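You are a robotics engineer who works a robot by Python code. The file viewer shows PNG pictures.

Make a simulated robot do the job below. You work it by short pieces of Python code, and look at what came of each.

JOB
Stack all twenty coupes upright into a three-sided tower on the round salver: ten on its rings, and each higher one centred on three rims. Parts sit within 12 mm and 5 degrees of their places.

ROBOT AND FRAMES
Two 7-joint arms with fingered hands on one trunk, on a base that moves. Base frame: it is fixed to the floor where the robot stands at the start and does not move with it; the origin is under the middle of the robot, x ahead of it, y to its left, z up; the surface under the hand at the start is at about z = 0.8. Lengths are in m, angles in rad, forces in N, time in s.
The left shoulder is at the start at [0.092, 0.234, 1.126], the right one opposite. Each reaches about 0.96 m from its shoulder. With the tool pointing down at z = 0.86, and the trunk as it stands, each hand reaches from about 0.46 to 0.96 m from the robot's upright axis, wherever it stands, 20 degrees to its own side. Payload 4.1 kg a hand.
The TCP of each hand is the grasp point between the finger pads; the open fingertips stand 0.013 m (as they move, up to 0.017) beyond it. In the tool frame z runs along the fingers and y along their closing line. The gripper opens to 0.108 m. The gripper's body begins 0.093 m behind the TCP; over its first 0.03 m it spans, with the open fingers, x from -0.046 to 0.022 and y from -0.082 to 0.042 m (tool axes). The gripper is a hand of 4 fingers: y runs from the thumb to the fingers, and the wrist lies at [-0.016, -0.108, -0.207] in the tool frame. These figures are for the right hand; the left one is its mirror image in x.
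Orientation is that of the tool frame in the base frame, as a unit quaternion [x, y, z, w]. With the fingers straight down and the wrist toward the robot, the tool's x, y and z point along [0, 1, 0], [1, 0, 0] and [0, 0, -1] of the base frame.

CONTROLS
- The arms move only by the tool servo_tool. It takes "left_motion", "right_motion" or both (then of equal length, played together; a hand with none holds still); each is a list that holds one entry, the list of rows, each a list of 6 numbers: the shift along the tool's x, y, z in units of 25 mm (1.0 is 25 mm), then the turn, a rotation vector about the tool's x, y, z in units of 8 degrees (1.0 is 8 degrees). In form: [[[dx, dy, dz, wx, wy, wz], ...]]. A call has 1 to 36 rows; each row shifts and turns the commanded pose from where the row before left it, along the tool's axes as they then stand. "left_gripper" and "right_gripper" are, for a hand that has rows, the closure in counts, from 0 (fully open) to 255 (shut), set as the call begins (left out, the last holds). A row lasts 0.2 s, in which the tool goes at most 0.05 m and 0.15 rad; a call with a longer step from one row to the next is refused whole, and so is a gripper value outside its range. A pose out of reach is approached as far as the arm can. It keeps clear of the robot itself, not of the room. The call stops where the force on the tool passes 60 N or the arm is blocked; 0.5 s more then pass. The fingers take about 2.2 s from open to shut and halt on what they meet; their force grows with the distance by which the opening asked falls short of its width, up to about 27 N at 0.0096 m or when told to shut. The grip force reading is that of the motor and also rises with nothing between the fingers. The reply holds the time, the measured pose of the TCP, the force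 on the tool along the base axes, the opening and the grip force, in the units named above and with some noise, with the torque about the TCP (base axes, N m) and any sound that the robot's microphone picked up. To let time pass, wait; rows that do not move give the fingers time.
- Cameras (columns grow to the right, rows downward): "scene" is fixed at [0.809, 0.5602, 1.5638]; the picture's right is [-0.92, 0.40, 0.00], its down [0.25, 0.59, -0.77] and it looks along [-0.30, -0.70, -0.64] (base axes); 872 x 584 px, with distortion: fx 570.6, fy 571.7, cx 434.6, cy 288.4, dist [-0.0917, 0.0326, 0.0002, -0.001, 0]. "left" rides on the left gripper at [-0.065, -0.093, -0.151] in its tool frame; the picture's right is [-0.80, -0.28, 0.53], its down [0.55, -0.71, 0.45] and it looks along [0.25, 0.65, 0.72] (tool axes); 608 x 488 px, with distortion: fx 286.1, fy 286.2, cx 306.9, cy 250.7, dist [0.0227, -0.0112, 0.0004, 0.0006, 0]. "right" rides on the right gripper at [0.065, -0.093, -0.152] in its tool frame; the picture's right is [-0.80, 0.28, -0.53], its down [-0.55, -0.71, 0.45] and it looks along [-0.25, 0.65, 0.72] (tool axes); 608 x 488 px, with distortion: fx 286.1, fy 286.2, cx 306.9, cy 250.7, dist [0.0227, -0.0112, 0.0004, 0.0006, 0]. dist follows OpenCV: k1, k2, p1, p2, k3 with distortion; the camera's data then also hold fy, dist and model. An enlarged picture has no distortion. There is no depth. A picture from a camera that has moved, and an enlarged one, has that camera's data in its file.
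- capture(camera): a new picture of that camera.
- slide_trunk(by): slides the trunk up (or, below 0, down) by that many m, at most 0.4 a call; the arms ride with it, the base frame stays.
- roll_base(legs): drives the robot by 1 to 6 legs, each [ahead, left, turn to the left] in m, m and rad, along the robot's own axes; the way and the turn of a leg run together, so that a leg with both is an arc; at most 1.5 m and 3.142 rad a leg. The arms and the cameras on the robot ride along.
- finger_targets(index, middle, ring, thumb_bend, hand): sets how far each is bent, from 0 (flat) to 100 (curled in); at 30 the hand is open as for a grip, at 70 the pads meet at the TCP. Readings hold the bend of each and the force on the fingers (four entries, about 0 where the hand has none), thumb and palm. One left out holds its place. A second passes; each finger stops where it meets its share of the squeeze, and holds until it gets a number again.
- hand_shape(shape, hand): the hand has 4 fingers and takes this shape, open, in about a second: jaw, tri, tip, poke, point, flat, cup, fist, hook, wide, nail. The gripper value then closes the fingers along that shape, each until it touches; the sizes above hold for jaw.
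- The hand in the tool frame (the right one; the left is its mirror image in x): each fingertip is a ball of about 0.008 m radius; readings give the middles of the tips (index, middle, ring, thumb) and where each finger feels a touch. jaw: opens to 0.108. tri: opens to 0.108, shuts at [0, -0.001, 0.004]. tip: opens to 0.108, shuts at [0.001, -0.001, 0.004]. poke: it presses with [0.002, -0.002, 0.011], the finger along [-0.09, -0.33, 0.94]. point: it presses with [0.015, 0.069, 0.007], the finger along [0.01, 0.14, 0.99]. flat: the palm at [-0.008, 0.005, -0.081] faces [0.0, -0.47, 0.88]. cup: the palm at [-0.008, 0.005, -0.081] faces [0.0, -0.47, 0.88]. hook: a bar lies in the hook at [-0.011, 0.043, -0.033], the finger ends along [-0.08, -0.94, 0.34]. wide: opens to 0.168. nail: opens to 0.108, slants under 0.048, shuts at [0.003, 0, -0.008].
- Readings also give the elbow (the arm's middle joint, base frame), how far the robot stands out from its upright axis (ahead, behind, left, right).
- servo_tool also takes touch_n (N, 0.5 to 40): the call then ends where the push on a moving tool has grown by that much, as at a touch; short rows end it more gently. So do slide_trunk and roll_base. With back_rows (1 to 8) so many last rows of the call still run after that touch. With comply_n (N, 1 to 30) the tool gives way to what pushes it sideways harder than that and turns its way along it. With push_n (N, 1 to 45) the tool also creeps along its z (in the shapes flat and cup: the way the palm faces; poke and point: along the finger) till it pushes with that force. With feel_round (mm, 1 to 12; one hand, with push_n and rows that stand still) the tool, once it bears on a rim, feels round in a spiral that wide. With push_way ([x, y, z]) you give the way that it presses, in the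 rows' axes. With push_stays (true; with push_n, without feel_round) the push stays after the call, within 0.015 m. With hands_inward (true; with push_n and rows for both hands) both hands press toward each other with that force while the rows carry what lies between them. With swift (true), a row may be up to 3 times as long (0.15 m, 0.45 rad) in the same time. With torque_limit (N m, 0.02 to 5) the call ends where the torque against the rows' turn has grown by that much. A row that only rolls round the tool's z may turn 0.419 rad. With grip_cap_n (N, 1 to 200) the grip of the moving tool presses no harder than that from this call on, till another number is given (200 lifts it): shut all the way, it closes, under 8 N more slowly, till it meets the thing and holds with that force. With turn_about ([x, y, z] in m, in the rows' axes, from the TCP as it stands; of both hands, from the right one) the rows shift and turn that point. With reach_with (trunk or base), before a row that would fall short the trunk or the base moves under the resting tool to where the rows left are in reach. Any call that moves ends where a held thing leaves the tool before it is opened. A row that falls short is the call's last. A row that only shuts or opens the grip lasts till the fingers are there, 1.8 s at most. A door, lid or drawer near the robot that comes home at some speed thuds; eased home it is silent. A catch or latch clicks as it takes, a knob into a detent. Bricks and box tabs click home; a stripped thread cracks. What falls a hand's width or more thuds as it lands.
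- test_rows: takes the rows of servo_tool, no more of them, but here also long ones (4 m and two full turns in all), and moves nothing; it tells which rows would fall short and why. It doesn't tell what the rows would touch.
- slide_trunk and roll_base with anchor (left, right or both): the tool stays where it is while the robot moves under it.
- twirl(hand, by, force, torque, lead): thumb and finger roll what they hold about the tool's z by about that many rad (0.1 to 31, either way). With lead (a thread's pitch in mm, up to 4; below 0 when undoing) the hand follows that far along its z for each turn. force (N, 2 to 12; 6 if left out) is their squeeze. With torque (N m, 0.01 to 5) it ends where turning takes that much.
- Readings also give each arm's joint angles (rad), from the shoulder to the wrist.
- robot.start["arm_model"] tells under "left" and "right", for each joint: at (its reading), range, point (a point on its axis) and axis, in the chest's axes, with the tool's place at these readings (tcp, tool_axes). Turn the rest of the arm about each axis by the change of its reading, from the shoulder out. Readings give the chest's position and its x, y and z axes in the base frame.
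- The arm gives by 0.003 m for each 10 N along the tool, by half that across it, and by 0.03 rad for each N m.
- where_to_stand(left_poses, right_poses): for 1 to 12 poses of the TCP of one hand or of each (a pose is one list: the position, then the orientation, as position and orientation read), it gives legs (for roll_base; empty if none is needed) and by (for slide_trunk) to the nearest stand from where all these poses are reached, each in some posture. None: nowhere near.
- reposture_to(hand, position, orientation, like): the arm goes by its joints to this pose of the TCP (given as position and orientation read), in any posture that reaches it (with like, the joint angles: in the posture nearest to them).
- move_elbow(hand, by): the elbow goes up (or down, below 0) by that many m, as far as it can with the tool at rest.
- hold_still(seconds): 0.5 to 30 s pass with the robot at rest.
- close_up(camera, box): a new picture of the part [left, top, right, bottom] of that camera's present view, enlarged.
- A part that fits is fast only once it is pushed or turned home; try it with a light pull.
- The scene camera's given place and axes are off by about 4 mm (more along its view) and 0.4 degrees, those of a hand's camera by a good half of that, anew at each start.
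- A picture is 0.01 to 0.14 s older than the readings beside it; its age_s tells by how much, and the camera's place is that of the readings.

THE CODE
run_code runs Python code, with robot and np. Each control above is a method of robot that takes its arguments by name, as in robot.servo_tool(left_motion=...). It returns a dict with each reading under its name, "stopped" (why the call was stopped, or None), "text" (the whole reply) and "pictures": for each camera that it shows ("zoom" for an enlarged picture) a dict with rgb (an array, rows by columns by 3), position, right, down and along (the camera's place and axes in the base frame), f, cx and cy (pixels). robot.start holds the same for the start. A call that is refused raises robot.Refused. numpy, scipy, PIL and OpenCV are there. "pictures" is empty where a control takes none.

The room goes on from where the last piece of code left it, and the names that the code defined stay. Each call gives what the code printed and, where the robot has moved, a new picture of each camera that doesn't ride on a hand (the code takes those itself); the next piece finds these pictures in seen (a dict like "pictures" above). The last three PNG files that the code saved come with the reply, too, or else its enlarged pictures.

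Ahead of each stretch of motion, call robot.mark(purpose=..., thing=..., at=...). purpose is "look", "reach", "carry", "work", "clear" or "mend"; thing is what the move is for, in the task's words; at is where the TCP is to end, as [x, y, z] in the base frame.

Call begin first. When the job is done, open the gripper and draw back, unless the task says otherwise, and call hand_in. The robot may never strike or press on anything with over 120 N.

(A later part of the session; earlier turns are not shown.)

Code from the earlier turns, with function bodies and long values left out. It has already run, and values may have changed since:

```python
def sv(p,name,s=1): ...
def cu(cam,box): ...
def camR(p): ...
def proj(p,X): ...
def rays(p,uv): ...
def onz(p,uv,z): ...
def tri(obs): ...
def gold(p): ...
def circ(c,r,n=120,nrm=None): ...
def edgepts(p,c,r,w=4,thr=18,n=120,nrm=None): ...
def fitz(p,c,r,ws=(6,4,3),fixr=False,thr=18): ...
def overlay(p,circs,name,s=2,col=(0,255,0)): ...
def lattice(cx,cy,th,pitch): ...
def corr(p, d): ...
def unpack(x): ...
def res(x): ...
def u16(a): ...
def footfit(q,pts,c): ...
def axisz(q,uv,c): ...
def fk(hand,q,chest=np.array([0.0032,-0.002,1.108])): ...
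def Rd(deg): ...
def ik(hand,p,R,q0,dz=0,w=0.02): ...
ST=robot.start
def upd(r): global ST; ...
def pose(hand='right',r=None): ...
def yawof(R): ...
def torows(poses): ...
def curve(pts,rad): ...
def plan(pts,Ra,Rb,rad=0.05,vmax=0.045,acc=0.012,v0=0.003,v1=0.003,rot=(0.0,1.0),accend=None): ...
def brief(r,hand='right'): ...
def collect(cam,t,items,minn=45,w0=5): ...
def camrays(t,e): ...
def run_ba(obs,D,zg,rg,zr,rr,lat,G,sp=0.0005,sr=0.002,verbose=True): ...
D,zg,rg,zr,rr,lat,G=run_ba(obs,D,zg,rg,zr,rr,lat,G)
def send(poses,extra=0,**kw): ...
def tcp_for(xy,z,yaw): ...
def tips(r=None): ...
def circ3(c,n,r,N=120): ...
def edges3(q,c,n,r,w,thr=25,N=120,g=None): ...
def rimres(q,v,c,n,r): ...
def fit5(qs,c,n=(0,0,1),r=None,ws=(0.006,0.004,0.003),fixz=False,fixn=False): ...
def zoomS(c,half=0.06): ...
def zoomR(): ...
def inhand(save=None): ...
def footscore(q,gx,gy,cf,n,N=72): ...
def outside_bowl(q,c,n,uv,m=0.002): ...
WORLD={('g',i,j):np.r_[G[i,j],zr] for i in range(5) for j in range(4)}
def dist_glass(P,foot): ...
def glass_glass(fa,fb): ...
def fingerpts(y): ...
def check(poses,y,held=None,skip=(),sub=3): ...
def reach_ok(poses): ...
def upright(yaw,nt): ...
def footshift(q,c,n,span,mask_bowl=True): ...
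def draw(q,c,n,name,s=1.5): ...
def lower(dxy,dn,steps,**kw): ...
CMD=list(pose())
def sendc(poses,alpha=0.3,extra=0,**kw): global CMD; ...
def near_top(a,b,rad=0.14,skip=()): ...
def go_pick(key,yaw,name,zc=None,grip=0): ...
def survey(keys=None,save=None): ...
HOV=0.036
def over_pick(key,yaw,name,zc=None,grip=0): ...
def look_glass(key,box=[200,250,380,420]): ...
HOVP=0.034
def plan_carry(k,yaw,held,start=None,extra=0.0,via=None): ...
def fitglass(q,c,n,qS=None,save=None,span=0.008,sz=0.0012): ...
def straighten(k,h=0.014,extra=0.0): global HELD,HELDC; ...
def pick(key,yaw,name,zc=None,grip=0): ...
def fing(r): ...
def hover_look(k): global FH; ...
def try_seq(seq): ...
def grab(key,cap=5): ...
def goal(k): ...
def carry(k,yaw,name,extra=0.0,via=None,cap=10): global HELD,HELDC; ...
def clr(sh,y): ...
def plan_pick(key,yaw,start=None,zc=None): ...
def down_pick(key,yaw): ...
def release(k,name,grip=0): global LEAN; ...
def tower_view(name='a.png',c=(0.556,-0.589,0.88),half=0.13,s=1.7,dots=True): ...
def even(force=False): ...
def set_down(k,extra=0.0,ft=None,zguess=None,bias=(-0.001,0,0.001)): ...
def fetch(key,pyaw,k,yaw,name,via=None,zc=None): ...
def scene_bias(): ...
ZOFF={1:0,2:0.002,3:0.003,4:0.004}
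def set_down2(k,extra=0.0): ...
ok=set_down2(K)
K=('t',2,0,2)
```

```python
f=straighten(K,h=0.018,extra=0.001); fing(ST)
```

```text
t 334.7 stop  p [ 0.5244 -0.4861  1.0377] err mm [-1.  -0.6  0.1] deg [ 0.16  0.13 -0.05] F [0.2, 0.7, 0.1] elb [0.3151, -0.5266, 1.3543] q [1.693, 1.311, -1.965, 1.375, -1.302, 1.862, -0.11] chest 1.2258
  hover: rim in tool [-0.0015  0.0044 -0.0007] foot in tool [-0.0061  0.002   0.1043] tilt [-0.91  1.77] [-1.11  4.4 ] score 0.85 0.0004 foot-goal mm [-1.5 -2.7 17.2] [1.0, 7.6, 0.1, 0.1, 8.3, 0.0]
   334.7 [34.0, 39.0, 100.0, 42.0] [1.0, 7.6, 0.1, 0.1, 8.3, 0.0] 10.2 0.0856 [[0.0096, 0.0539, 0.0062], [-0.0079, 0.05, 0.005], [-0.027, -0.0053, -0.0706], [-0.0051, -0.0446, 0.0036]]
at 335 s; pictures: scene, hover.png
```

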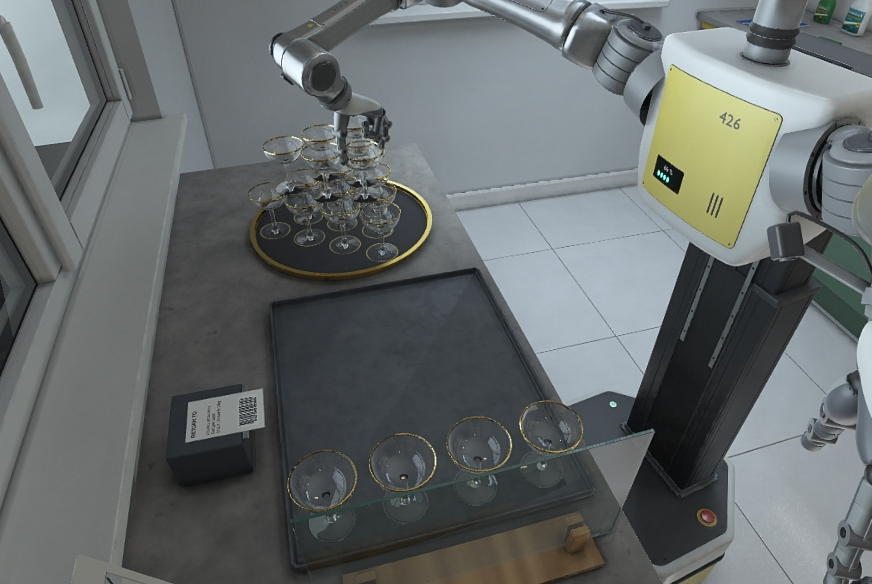

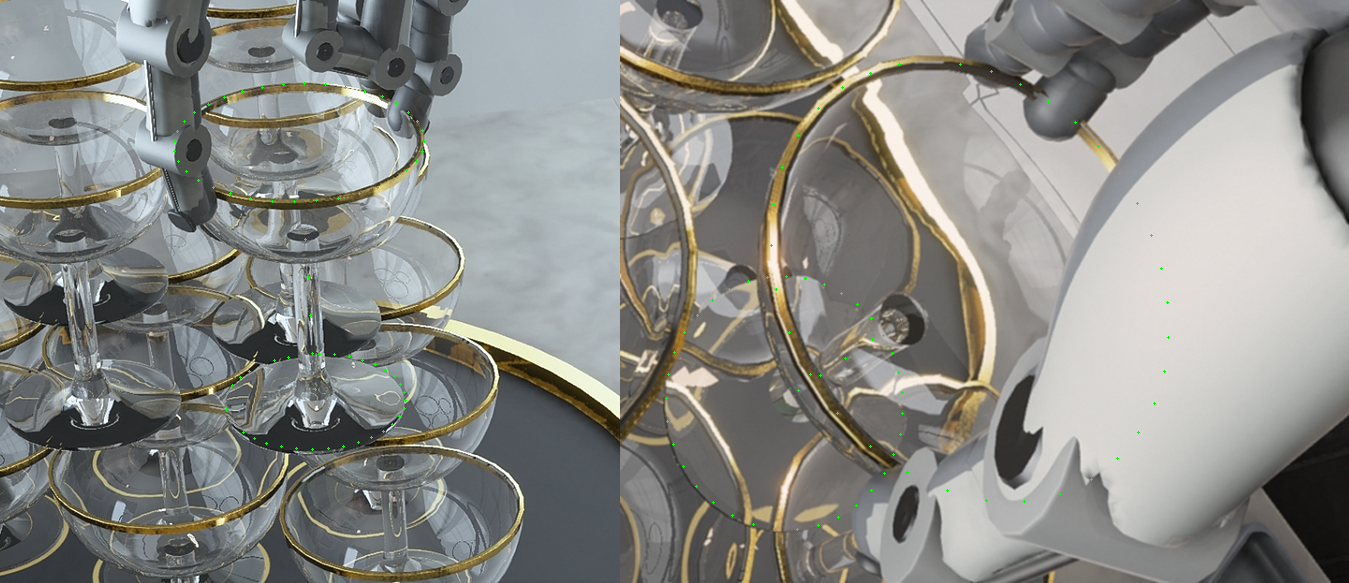

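```python
ok=set_down2(K,extra=0.0005); fing(ST)
p,R=pose(); f=fitglass(zoomR(),p+R@FH['ct'],[0,0,1],span=0.006); print(f)
```

```text
scene shift mm (sideways, up) [-0.7 -0.8] 72 bias [ 0.0003 -0.0004  0.0004]
  clear ((0.0148, ('t', 2, 1, 1), 2), (0.0058, ('t', 2, 0, 1), 1)) expect z 1.0221
  t 337.5 stop stopped in row 11 (right hand): the force on the tool changed by as mu p [ 0.5268 -0.4869  1.0208] err mm [ 0.3 -1.6  4.5] deg [-0.21  0.01 -0.06] F [0.0, 0.4, 0.1] elb [0.3232, -0.5203, 1.3492] q [1.672, 1.293, -1.988, 1.351, -1.281, 1.829, -0.134] chest 1.2259
  down: rim-goal mm [-2.1 -1.1] [52] 37 [0.4, 7.5, 0.0, 0.1, 8.1, 0.1] z-expect mm -1.3
  ok True
   337.5 [36.0, 39.0, 100.0, 43.0] [0.4, 7.5, 0.0, 0.1, 8.1, 0.1] 10.0 0.0816 [[0.01, 0.0514, 0.0068], [-0.0087, 0.0493, 0.0044], [-0.027, -0.0053, -0.0706], [-0.0047, -0.0448, 0.0019]]
{'c': array([ 0.5207, -0.4874,  1.0211]), 'n': array([-0.0084, -0.005 ,  1.    ]), 'foot': array([ 0.5216, -0.4868,  0.916 ]), 'score': 1.22, 'nR': 53, 'rimmed': 0.00025, 'tilt': array([-0.48, -0.29]), 'tilt_rim': array([0.26, 0.6 ])}
at 337 s; pictures: scene, down.png
```

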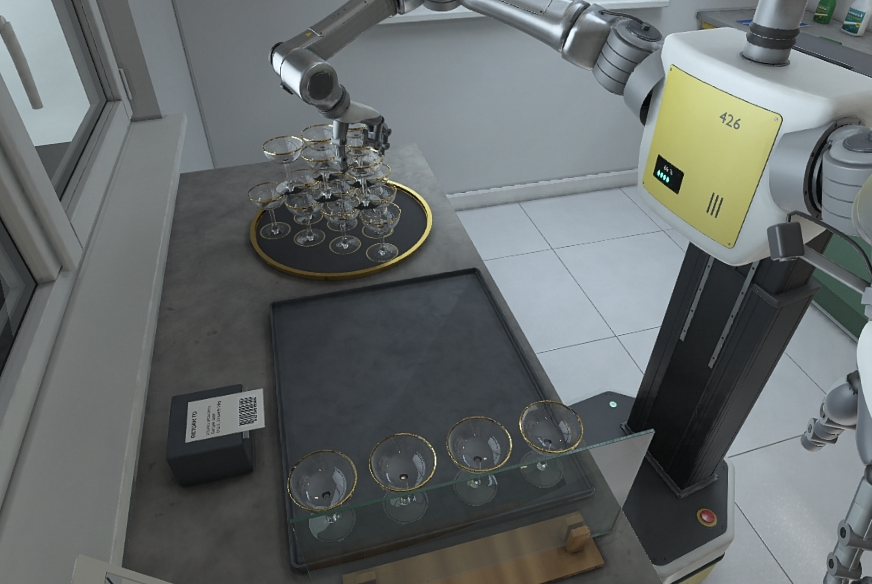

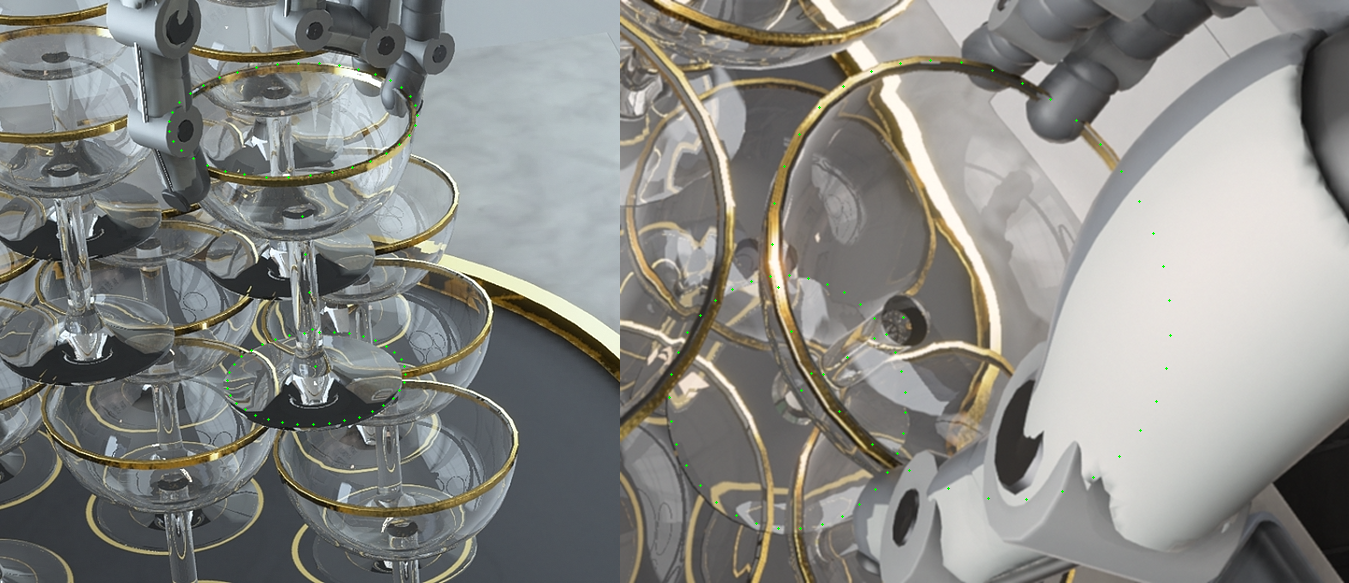

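```python
release(K,'sixteenth coupe')
for k in (('t',3,0,1),('t',3,1,0),('t',3,0,0)): print(k,goal(k)[0])
s0=(np.r_[CMD[0][:2],1.09],-158)
for key,py,k,ty in (((0,0),16,('t',3,0,1),-30),((0,1),20,('t',3,1,0),-42),((0,2),20,('t',3,0,0),-93)):
    g=goal(k)[0]
    print(key,try_seq([s0,([0.62,-0.2,1.03],-70),(np.r_[G[key],0.99],py),(np.r_[G[key],0.911],py),(np.r_[G[key],1.0],py),(np.r_[g[:2],1.19],ty),(np.r_[g[:2],1.12],ty)]))
for ty in (-30,-45,-60): print('top',ty,try_seq([s0,([0.5,-0.2,1.03],-70),(np.r_[G[0,3],0.99],-8),(np.r_[G[0,3],0.911],-8),(np.r_[G[0,3],1.0],-8),([0.555,-0.59,1.30],ty),([0.555,-0.59,1.23],ty)]))
```

```text
released t 339.0 0.1054 [0.0, 0.0, 0.0, 0.1, 0.0, 0.0] hand cam-goal [-1.9 -0.5] scene-goal [-0.2  1.5] in tool [-0.0016  0.0056 -0.0006] nb dist [0.0947, 0.0944]
('t', 3, 0, 1) [ 0.5387 -0.5383  1.0231]
('t', 3, 1, 0) [ 0.5184 -0.6306  1.0231]
('t', 3, 0, 0) [ 0.608  -0.6022  1.0231]
(0, 0) (20, 'every row is in reach')
(0, 1) (21, 'every row is in reach')
(0, 2) (20, 'every row is in reach')
top -30 (21, 'every row is in reach')
top -45 (21, 'every row is in reach')
top -60 (21, 'every row is in reach')
at 339 s; pictures: scene, 556_zoom.png, 557_zoom.png
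```

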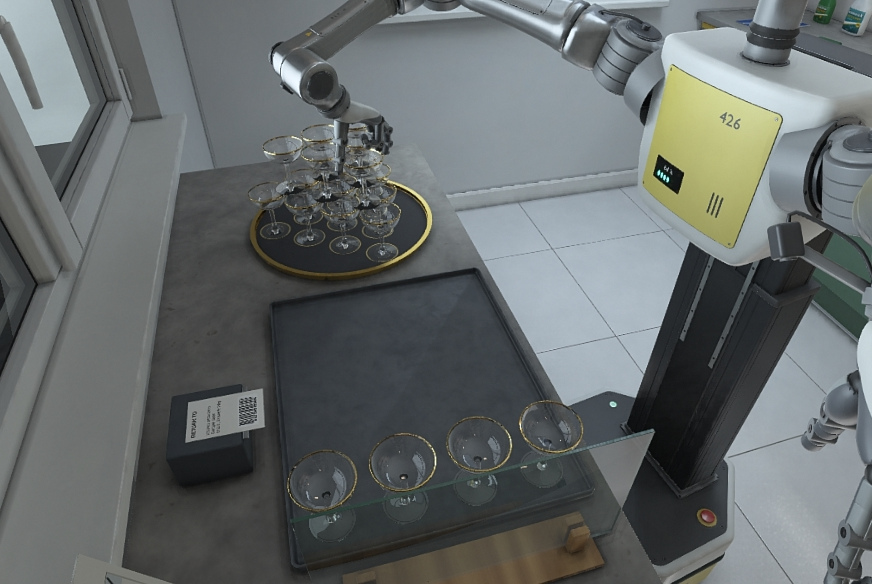

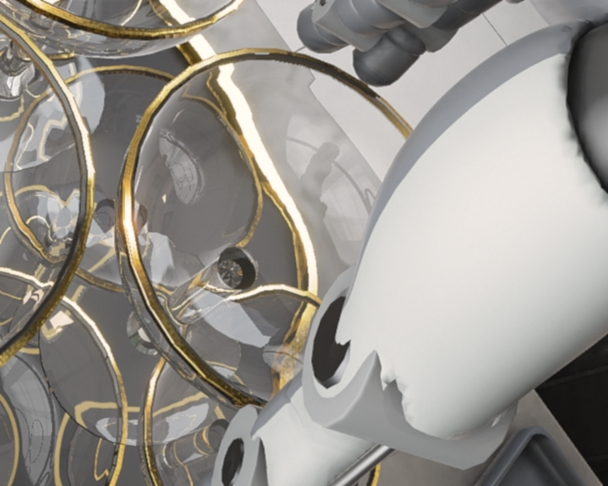

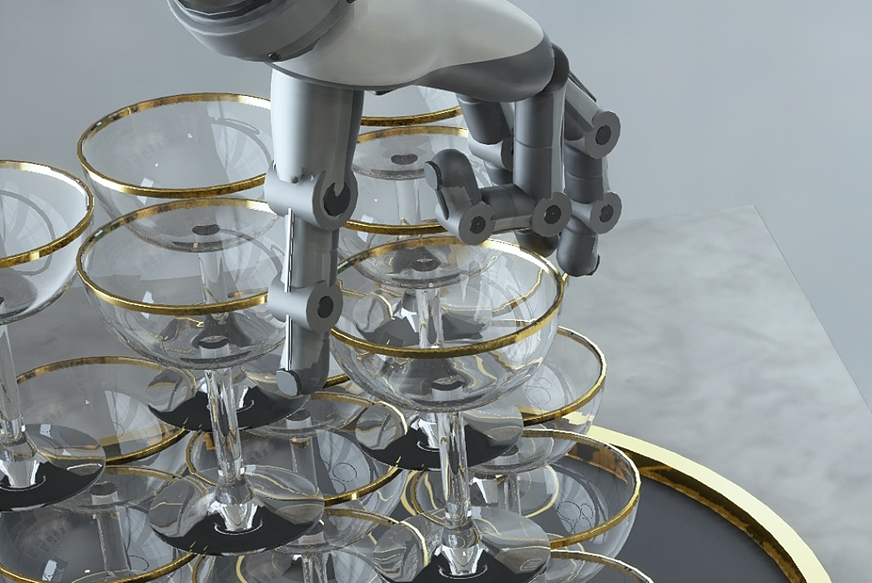

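```python
def screen_gap(pl):
    a=np.array([0.436,0.309]); n=np.array([0.139,0.990]); worst=9
    for p,R in pl:
        for pt,rad in (([0.065,-0.093,-0.152],0.03),([-0.016,-0.108,-0.207],0.06),([0.01,0.07,-0.03],0.015),([-0.01,-0.02,-0.11],0.06)):
            P=p+R@np.array(pt); d=np.hypot((a-P[:2])@n,max(0,P[2]-1.05))-rad; worst=min(worst,d)
    return round(worst,3)
pl,tgt,mid=plan_pick(('g',0,0),16,zc=1.10); print([round(yawof(R)) for _,R in pl],len(pl),mid,screen_gap(pl+[(tgt-[0,0,HOV],Rd(16))]))
assert -100<yawof(pl[len(pl)//2][1])<0
pick(('g',0,0),16,'seventeenth coupe',zc=1.10); even(); sv(zoomR(),'b.png'); tower_view(c=(0.56,-0.58,0.95),half=0.14)
```

```text
[-158, -158, -158, -158, -158, -158, -153, -146, -139, -131, -124, -116, -109, -101, -94, -87, -79, -72, -64, -57, -50, -42, -35, -27, -20, -13, -5, 2, 9, 15, 16, 16, 16, 16, 16] 35 (0.0466, ('g', 0, 0), 25) 0.068
pick ('g', 0, 0) rows 34 transit (0.0466, ('g', 0, 0), 25)
  t 346.9 stop  p [0.7833 0.139  0.9475] err mm [0.8 0.5 0. ] deg [-0.16 -0.02  0.01] F [-0.2, 0.9, 0.0] elb [0.4676, -0.1478, 1.2374] q [1.623, 0.168, -1.628, 0.646, -1.665, 0.812, -2.473] chest 1.2244
  seen vs map mm [ 0.5  0.9 -0.2] [61] 61
  t 348.8 stop  p [0.7836 0.1367 0.911 ] err mm [ 0.8 -2.2 -0.5] deg [-0.16 -0.02 -0.06] F [0.2, 0.2, -0.4] elb [0.4651, -0.1444, 1.214] q [1.574, 0.136, -1.646, 0.604, -1.682, 0.77, -2.475] chest 1.2243
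  glass in tool [ 0.0004 -0.0013 -0.0031] tilt [-0.18 -0.07] vs map [ 0.4  1.6 -0.1] 1.44 61 clear (0.0054, ('g', 0, 1), 6) 0.1054
   350.5 [32.0, 40.0, 96.0, 37.0] [0.1, 2.6, 0.1, 0.0, 2.8, 0.1] 4.8 0.0919 [[0.009, 0.0582, 0.0055], [-0.0103, 0.0468, 0.0053], [-0.027, -0.0066, -0.062], [-0.0067, -0.0504, 0.0027]]
   351.5 [32.0, 41.0, 98.0, 38.0] [0.0, 2.9, 0.1, 0.1, 2.8, 0.0] 2.5 0.0921 [[0.0082, 0.0561, 0.0046], [-0.0098, 0.0469, 0.0044], [-0.0268, -0.0086, -0.0652], [-0.0067, -0.0504, 0.0027]]
   352.2 [34.0, 40.0, 95.0, 37.0] [0.2, 0.3, 0.0, 0.0, 0.2, 0.0] 1.0 0.0923 [[0.0088, 0.0512, 0.0063], [-0.0099, 0.0483, 0.0038], [-0.0258, -0.0076, -0.0603], [-0.0056, -0.0524, 0.0032]]
at 352 s; pictures: scene, b.png, a.png
```

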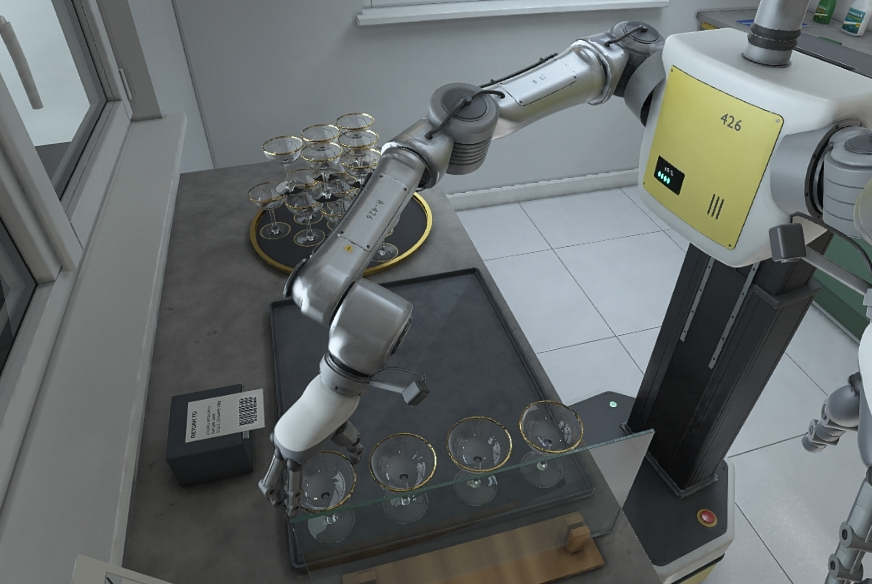

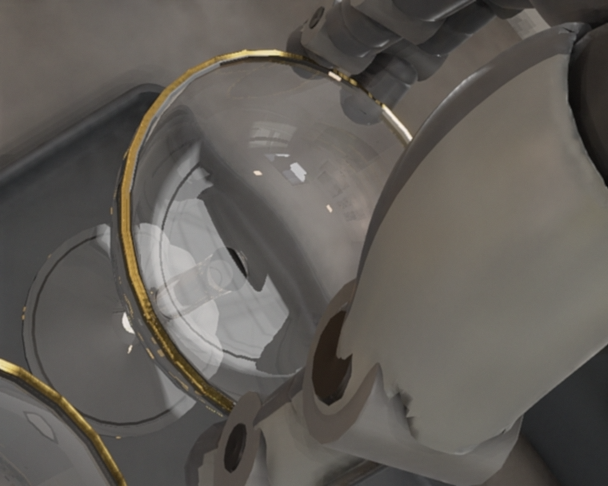

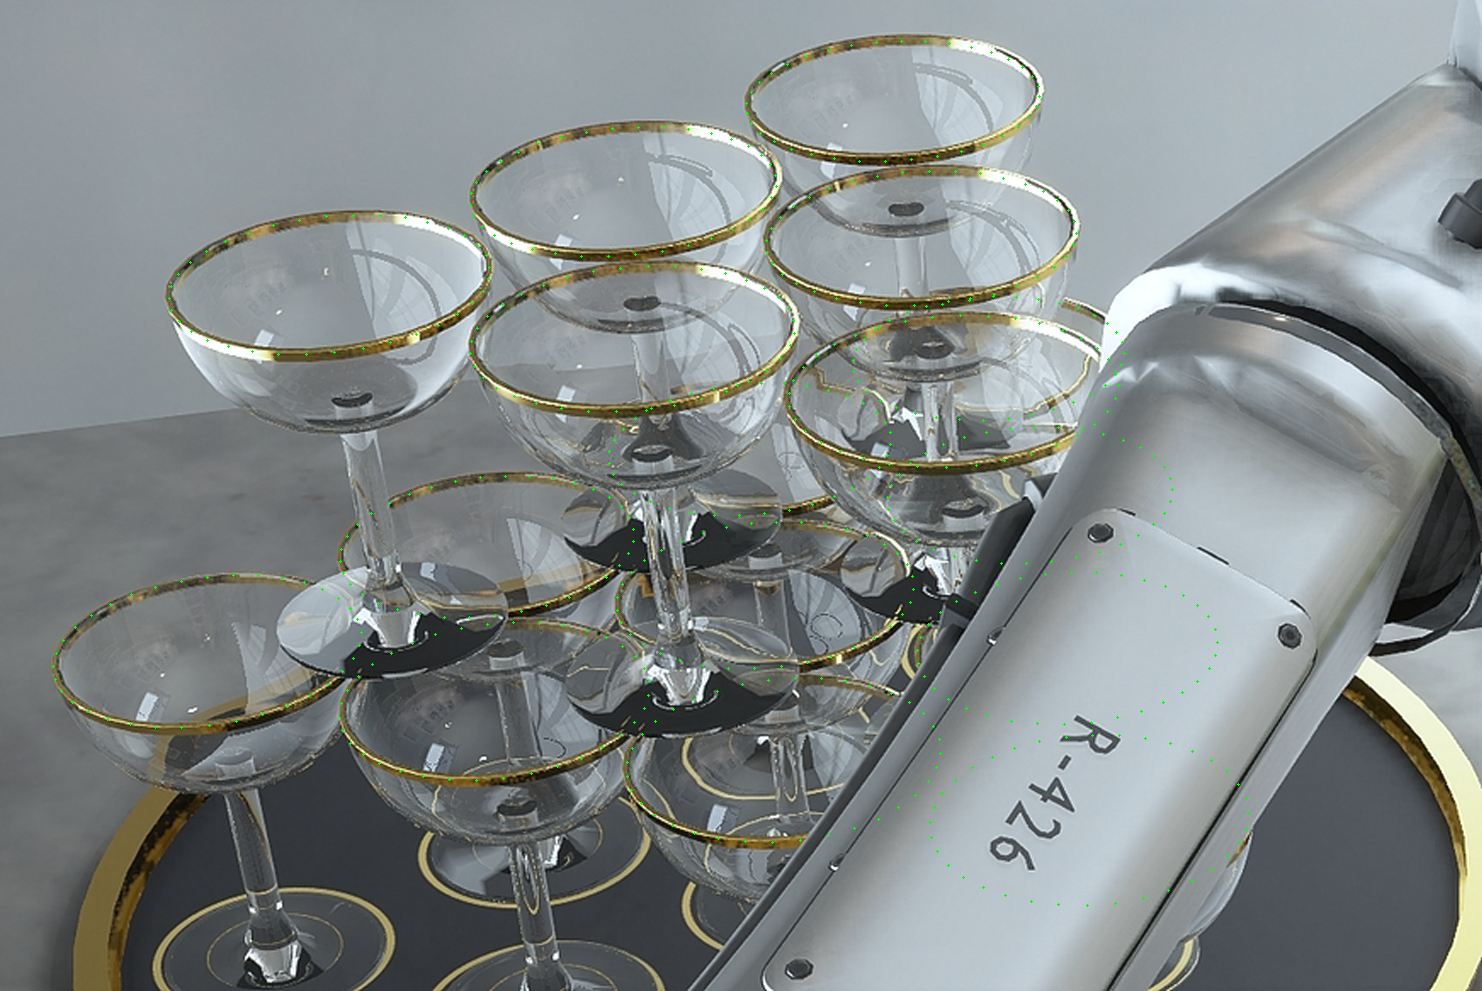

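```python
def plan_carry(k,yaw,held,start=None,extra=0.0,via=None):
    p,R=start or CMD; g,out,nb=goal(k); g=g+np.r_[out*extra,0]; Rt=Rd(yaw)
    hov=g+np.r_[out*0.003,HOVP+0.002]-Rt@held
    for zT in np.arange(hov[2]+0.025,1.42,0.01):
        A=np.r_[hov[:2]+out*0.022,zT]; V=np.r_[via,zT]
        pts=[p,p+[0,0,0.075],V,A,hov]
        rad=[(0.05,0.08),0.12,(0.07,min(0.05,np.linalg.norm(A-hov)*0.95))]
        pl=plan(pts,R,Rt,rad=rad,rot=(0.05,0.92),acc=0.009,accend=0.004,vmax=0.042)
        hs=[n for n,(pp,_) in enumerate(pl) if np.linalg.norm(pp[:2]-p[:2])>0.003 and np.linalg.norm(pp-hov)>0.025]
        a,b=check(pl[hs[0]:hs[-1]+1],0.05,held,sub=2)
        if a[0]>0.02 and b[0]>0.0235: return pl,(a,b,round(zT,3),screen_gap(pl))
    raise Exception(('no path',a,b))
K=('t',3,0,1); f=carry(K,-35,'seventeenth coupe',via=(0.6,-0.32)); fing(ST)
```

```text
held [-0.0008  0.0042  0.1028] tilt [-1.95  0.31]
carry ('t', 3, 0, 1) rows 27 ((0.0506, ('g', 0, 1), 0), (0.0325, ('g', 0, 1), 1), np.float64(1.187), np.float64(0.068))
  t 359.4 stop  p [ 0.5341 -0.5346  1.1598] err mm [-1.6  0.6 -2. ] deg [-0.21  0.15 -0.33] F [-0.2, 0.6, -1.5] elb [0.1229, -0.5971, 1.3729] q [1.96, 1.874, -1.822, 1.801, -1.763, 1.229, -2.194] chest 1.225
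  hover: rim in tool [-0.0014  0.0026 -0.0036] foot in tool [-0.0036  0.0011  0.1015] tilt [1.51 0.75] [0.18 0.23] score 1.14 0.00012 foot-goal mm [-6.  -0.3 35.2] [0.7, 7.7, 0.1, 0.0, 8.1, 0.0]
   359.4 [37.0, 41.0, 100.0, 41.0] [0.7, 7.7, 0.1, 0.0, 8.1, 0.0] 9.8 0.083 [[0.009, 0.0502, 0.0065], [-0.0095, 0.048, 0.0045], [-0.0273, -0.0045, -0.0704], [-0.0054, -0.0471, 0.0031]]
at 359 s; pictures: scene, hover.png
```

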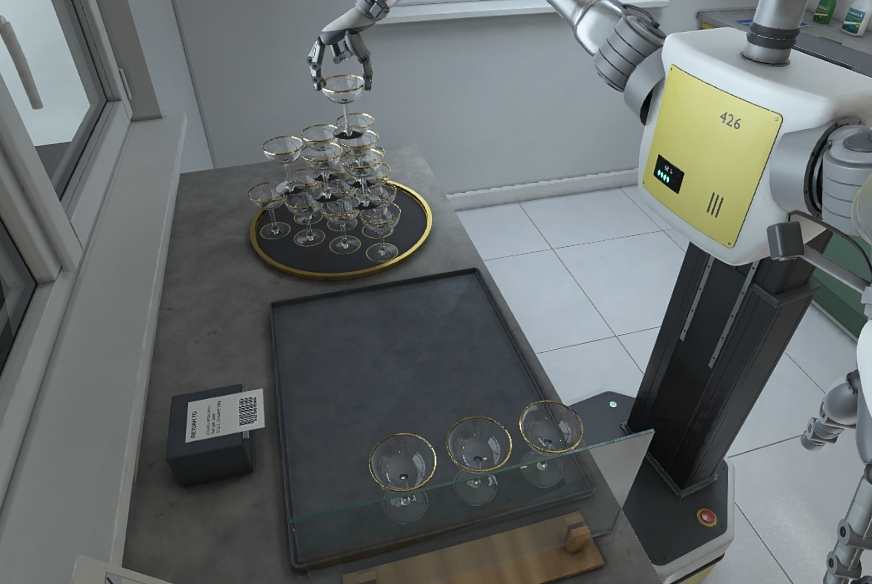

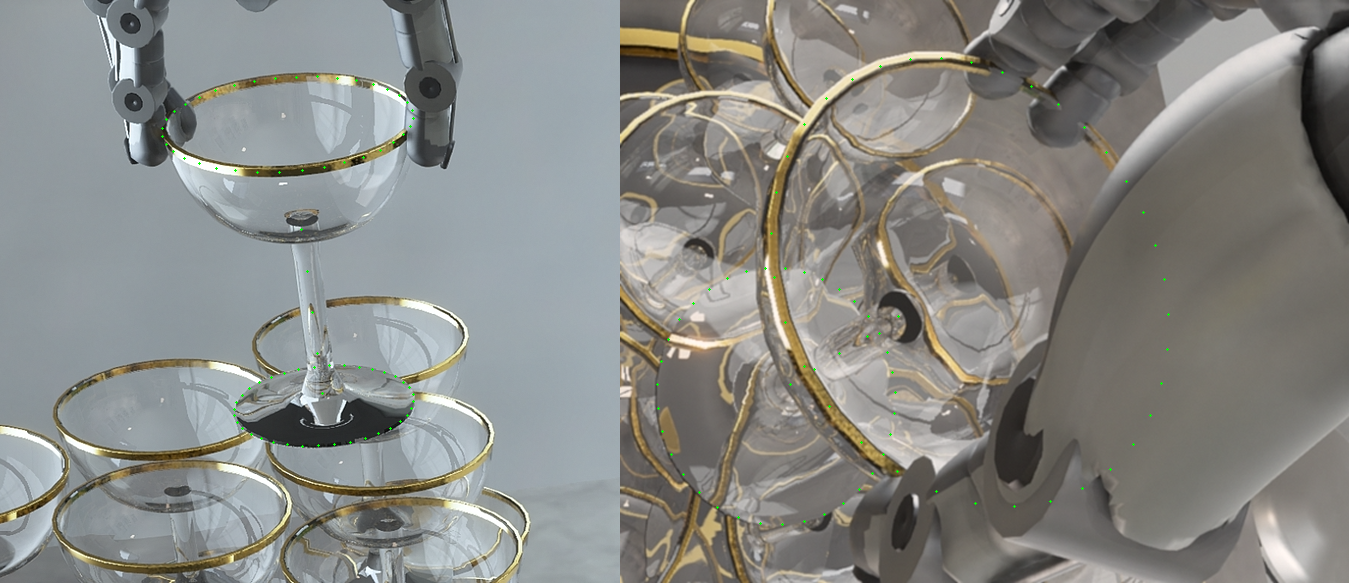

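```python
ok=set_down2(K); fing(ST)
p,R=pose(); f=fitglass(zoomR(),p+R@FH['ct'],[0,0,1],span=0.005); print(f)
```

```text
scene shift mm (sideways, up) [1.8 0.2] 83 bias [-0.0005 -0.0013 -0.0001]
  clear ((9, None), (9, None)) expect z 1.1282
  t 362.6 stop stopped in row 14 (right hand): the force on the tool changed by as mu p [ 0.5392 -0.5353  1.1271] err mm [-0.1  0.5  4.7] deg [ 0.11  0.06 -0.13] F [-0.2, 0.7, 0.1] elb [0.1207, -0.5965, 1.3674] q [1.894, 1.871, -1.847, 1.824, -1.799, 1.129, -2.135] chest 1.225
  down: rim-goal mm [1.6 0.3] [54] 42 [0.5, 7.4, 0.1, 0.0, 8.0, 0.0] z-expect mm -1.1
  ok True
   362.6 [38.0, 41.0, 100.0, 41.0] [0.5, 7.4, 0.1, 0.0, 8.0, 0.0] 9.9 0.0833 [[0.0103, 0.0502, 0.0068], [-0.0088, 0.0472, 0.004], [-0.0273, -0.0045, -0.0704], [-0.0054, -0.0471, 0.0031]]
{'c': array([ 0.5396, -0.537 ,  1.1309]), 'n': array([-0.0003, -0.0026,  1.    ]), 'foot': array([ 0.5396, -0.5368,  1.0258]), 'score': 1.24, 'nR': 57, 'rimmed': 0.0001, 'tilt': array([-0.02, -0.15]), 'tilt_rim': array([-0.07,  0.3 ])}
at 363 s; pictures: scene, down.png
```

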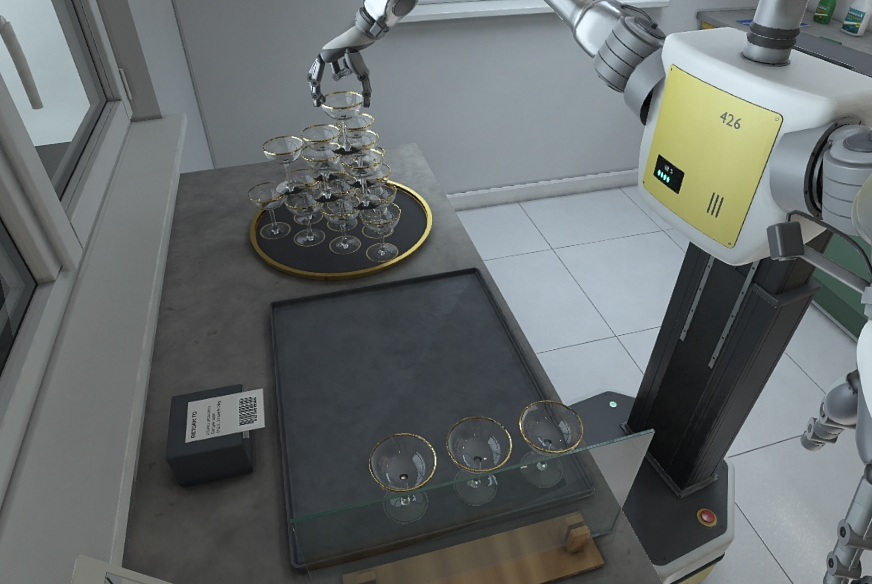

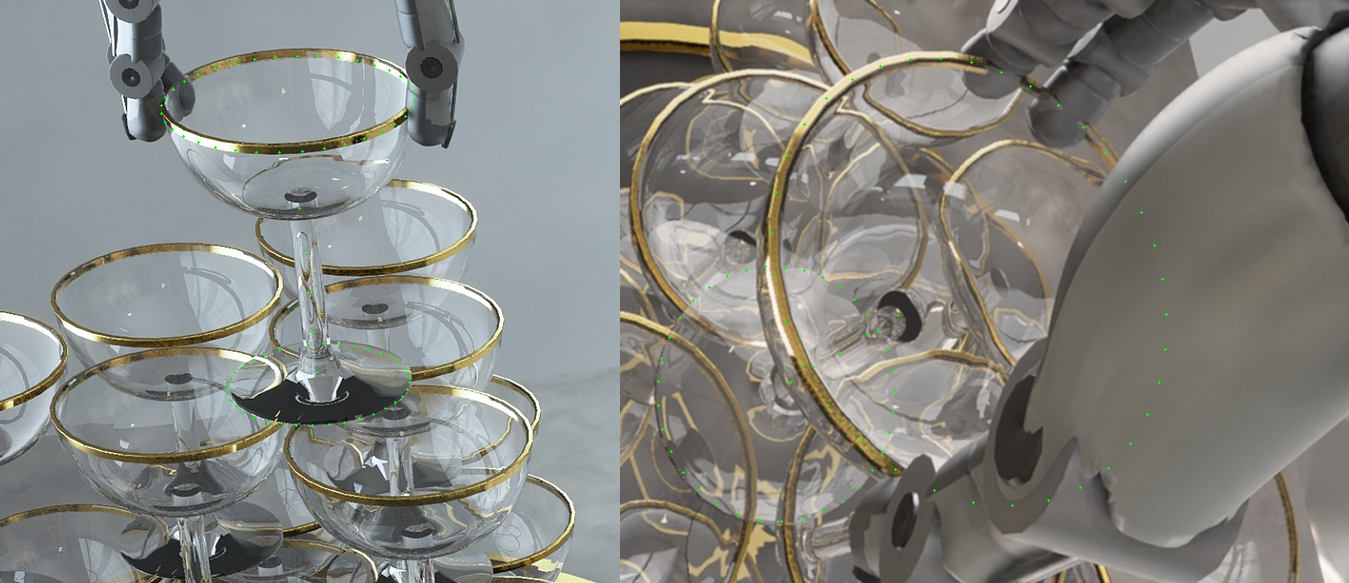

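```python
for k in WORLD:
    if k[0]=='t' and k[1]==2: WORLD[k][2]+=0.001
HSTEP=0.1078; ZOFF[3]=0.0005; ZOFF[4]=0.001
release(K,'seventeenth coupe')
GC=np.array([-0.004,-0.0015,0])
K=('t',3,1,0); f=fetch(('g',0,1),20,K,-42,'eighteenth coupe',via=(0.43,-0.45),zc=1.205); fing(ST)
```

```text
released t 364.2 0.1045 [0.0, 0.0, 0.0, 0.0, 0.0, 0.1] hand cam-goal [1.3 0.1] scene-goal [0.1 0.1] in tool [-0.0005  0.0032 -0.003 ] nb dist []
pick ('g', 0, 1) rows 26 transit (0.0463, ('t', 3, 0, 1), 0)
  t 370.4 stop  p [0.6755 0.1535 0.9478] err mm [-1.7 -0.4  0.3] deg [ 0.12 -0.23 -0.05] F [0.1, 0.3, 0.0] elb [0.4744, -0.1922, 1.2861] q [1.7, 0.304, -1.658, 1.183, -1.902, 0.873, -2.033] chest 1.2257
  seen vs map mm [-1.   1.1 -0.3] [63] 63
  t 372.7 stop  p [0.677  0.1538 0.9142] err mm [ 0.3 -0.7  2.7] deg [-0.07 -0.09 -0.05] F [0.5, 0.1, 0.0] elb [0.4713, -0.1818, 1.2618] q [1.655, 0.271, -1.682, 1.147, -1.943, 0.84, -2.019] chest 1.2257
  glass in tool [-0.0039 -0.0008  0.0004] tilt [-0.14  0.06] vs map [ 0.4  0.3 -0.4] 1.53 60 clear (0.0076, ('g', 0, 2), 6) 0.1042
   374.4 [40.0, 38.0, 99.0, 41.0] [3.1, 2.5, 0.1, 0.0, 5.5, 0.0] 4.9 0.0818 [[0.0092, 0.0482, 0.0045], [-0.008, 0.0515, 0.0033], [-0.0273, -0.0068, -0.0663], [-0.0056, -0.0474, 0.0026]]
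  held [-0.0039  0.0023  0.1049] tilt [0.42 0.2 ]
carry ('t', 3, 1, 0) rows 33 ((0.0517, ('g', 0, 2), 0), (0.0239, ('t', 3, 0, 1), 19), np.float64(1.261), np.float64(0.063))
  t 382.2 stop  p [ 0.5184 -0.6293  1.1651] err mm [-0.2 -0.2 -0.7] deg [-0.09  0.21  0.26] F [-0.1, -0.7, -0.8] elb [0.0928, -0.599, 1.3584] q [1.787, 1.948, -1.693, 1.627, -1.735, 1.196, -2.339] chest 1.2244
  hover: rim in tool [-0.0039  0.0029 -0.0001] foot in tool [-0.0005  0.0015  0.105 ] tilt [-0.45 -1.79] [-0.25 -0.56] score 1.35 0.00014 foot-goal mm [ 0.4 -0.2 35.3] [5.8, 4.3, 0.1, 0.0, 9.4, 0.0]
   382.2 [41.0, 39.0, 100.0, 42.0] [5.8, 4.3, 0.1, 0.0, 9.4, 0.0] 9.8 0.0782 [[0.0104, 0.0463, 0.004], [-0.0092, 0.0488, 0.0038], [-0.0273, -0.0041, -0.0706], [-0.0054, -0.0469, 0.0012]]
at 382 s; pictures: scene, hover.png
```

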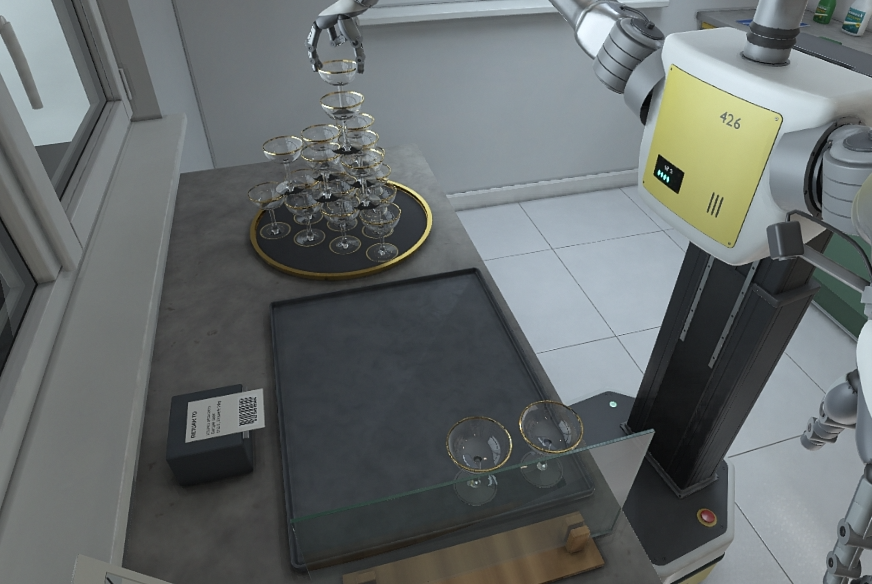

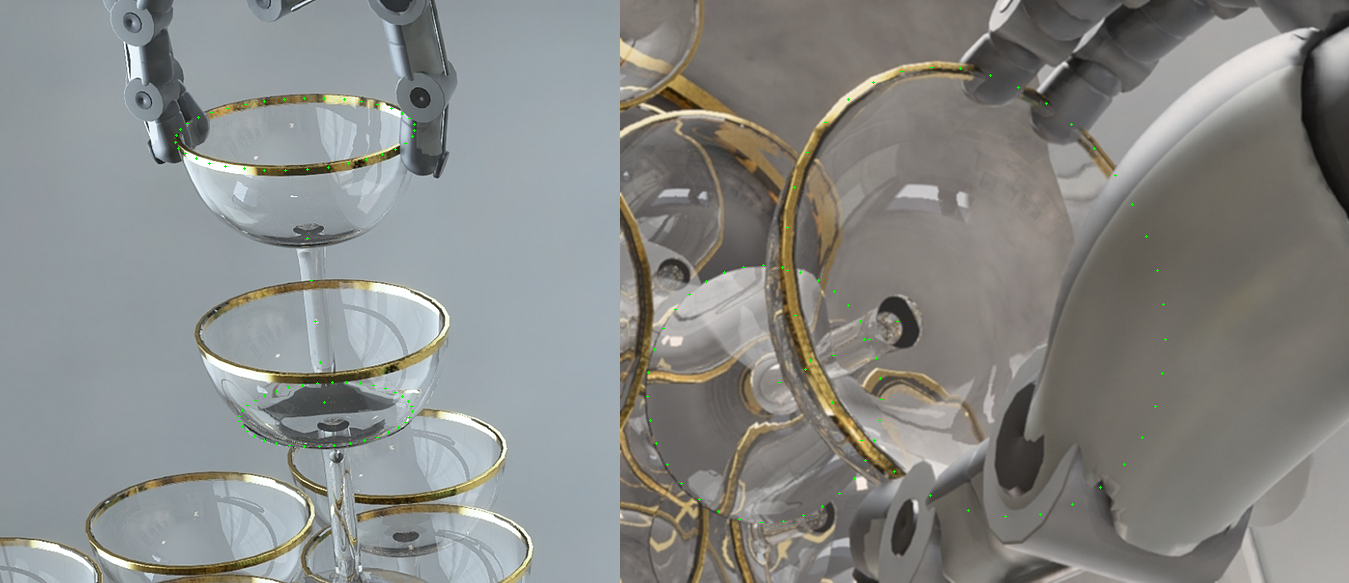

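```python
survey([('t',3,0,1)])
ok=set_down2(K); fing(ST)
if ok:
    release(K,'eighteenth coupe'); tower_view(c=(0.56,-0.58,1.0),half=0.16)
```

```text
('t', 3, 0, 1) (array([ 0.5387, -0.5383,  1.13  ]), array([-0.7, -0.1]), [94], 24)
  scene shift mm (sideways, up) [2. 0.] 77 bias [-0.0008 -0.0014 -0.    ]
  clear ((0.0329, ('t', 3, 0, 1), 7), (0.0066, ('t', 3, 0, 1), 7)) expect z 1.1302
  t 385.3 stop stopped in row 13 (right hand): the force on the tool changed by as mu p [ 0.519  -0.6271  1.1301] err mm [-1.2 -0.2  5.7] deg [0.06 0.18 0.08] F [0.6, 0.2, -0.1] elb [0.1025, -0.6018, 1.3605] q [1.73, 1.932, -1.719, 1.665, -1.784, 1.133, -2.271] chest 1.2244
  down: rim-goal mm [ 1.4 -0.3] [54] 50 [5.0, 5.0, 0.0, 0.1, 9.0, 0.1] z-expect mm -0.1
  ok True
   385.3 [41.0, 39.0, 100.0, 41.0] [5.0, 5.0, 0.0, 0.1, 9.0, 0.1] 10.6 0.0798 [[0.0109, 0.0465, 0.0054], [-0.0091, 0.05, 0.0039], [-0.0273, -0.0041, -0.0706], [-0.0046, -0.0479, 0.0029]]
  released t 387.1 0.1052 [0.0, 0.0, 0.0, 0.0, 0.0, 0.1] hand cam-goal [ 0.9 -0.4] scene-goal [-0.3 -0.2] in tool [-0.0026  0.0031 -0.0001] nb dist [0.0951]
at 387 s; pictures: scene, down.png, a.png
```

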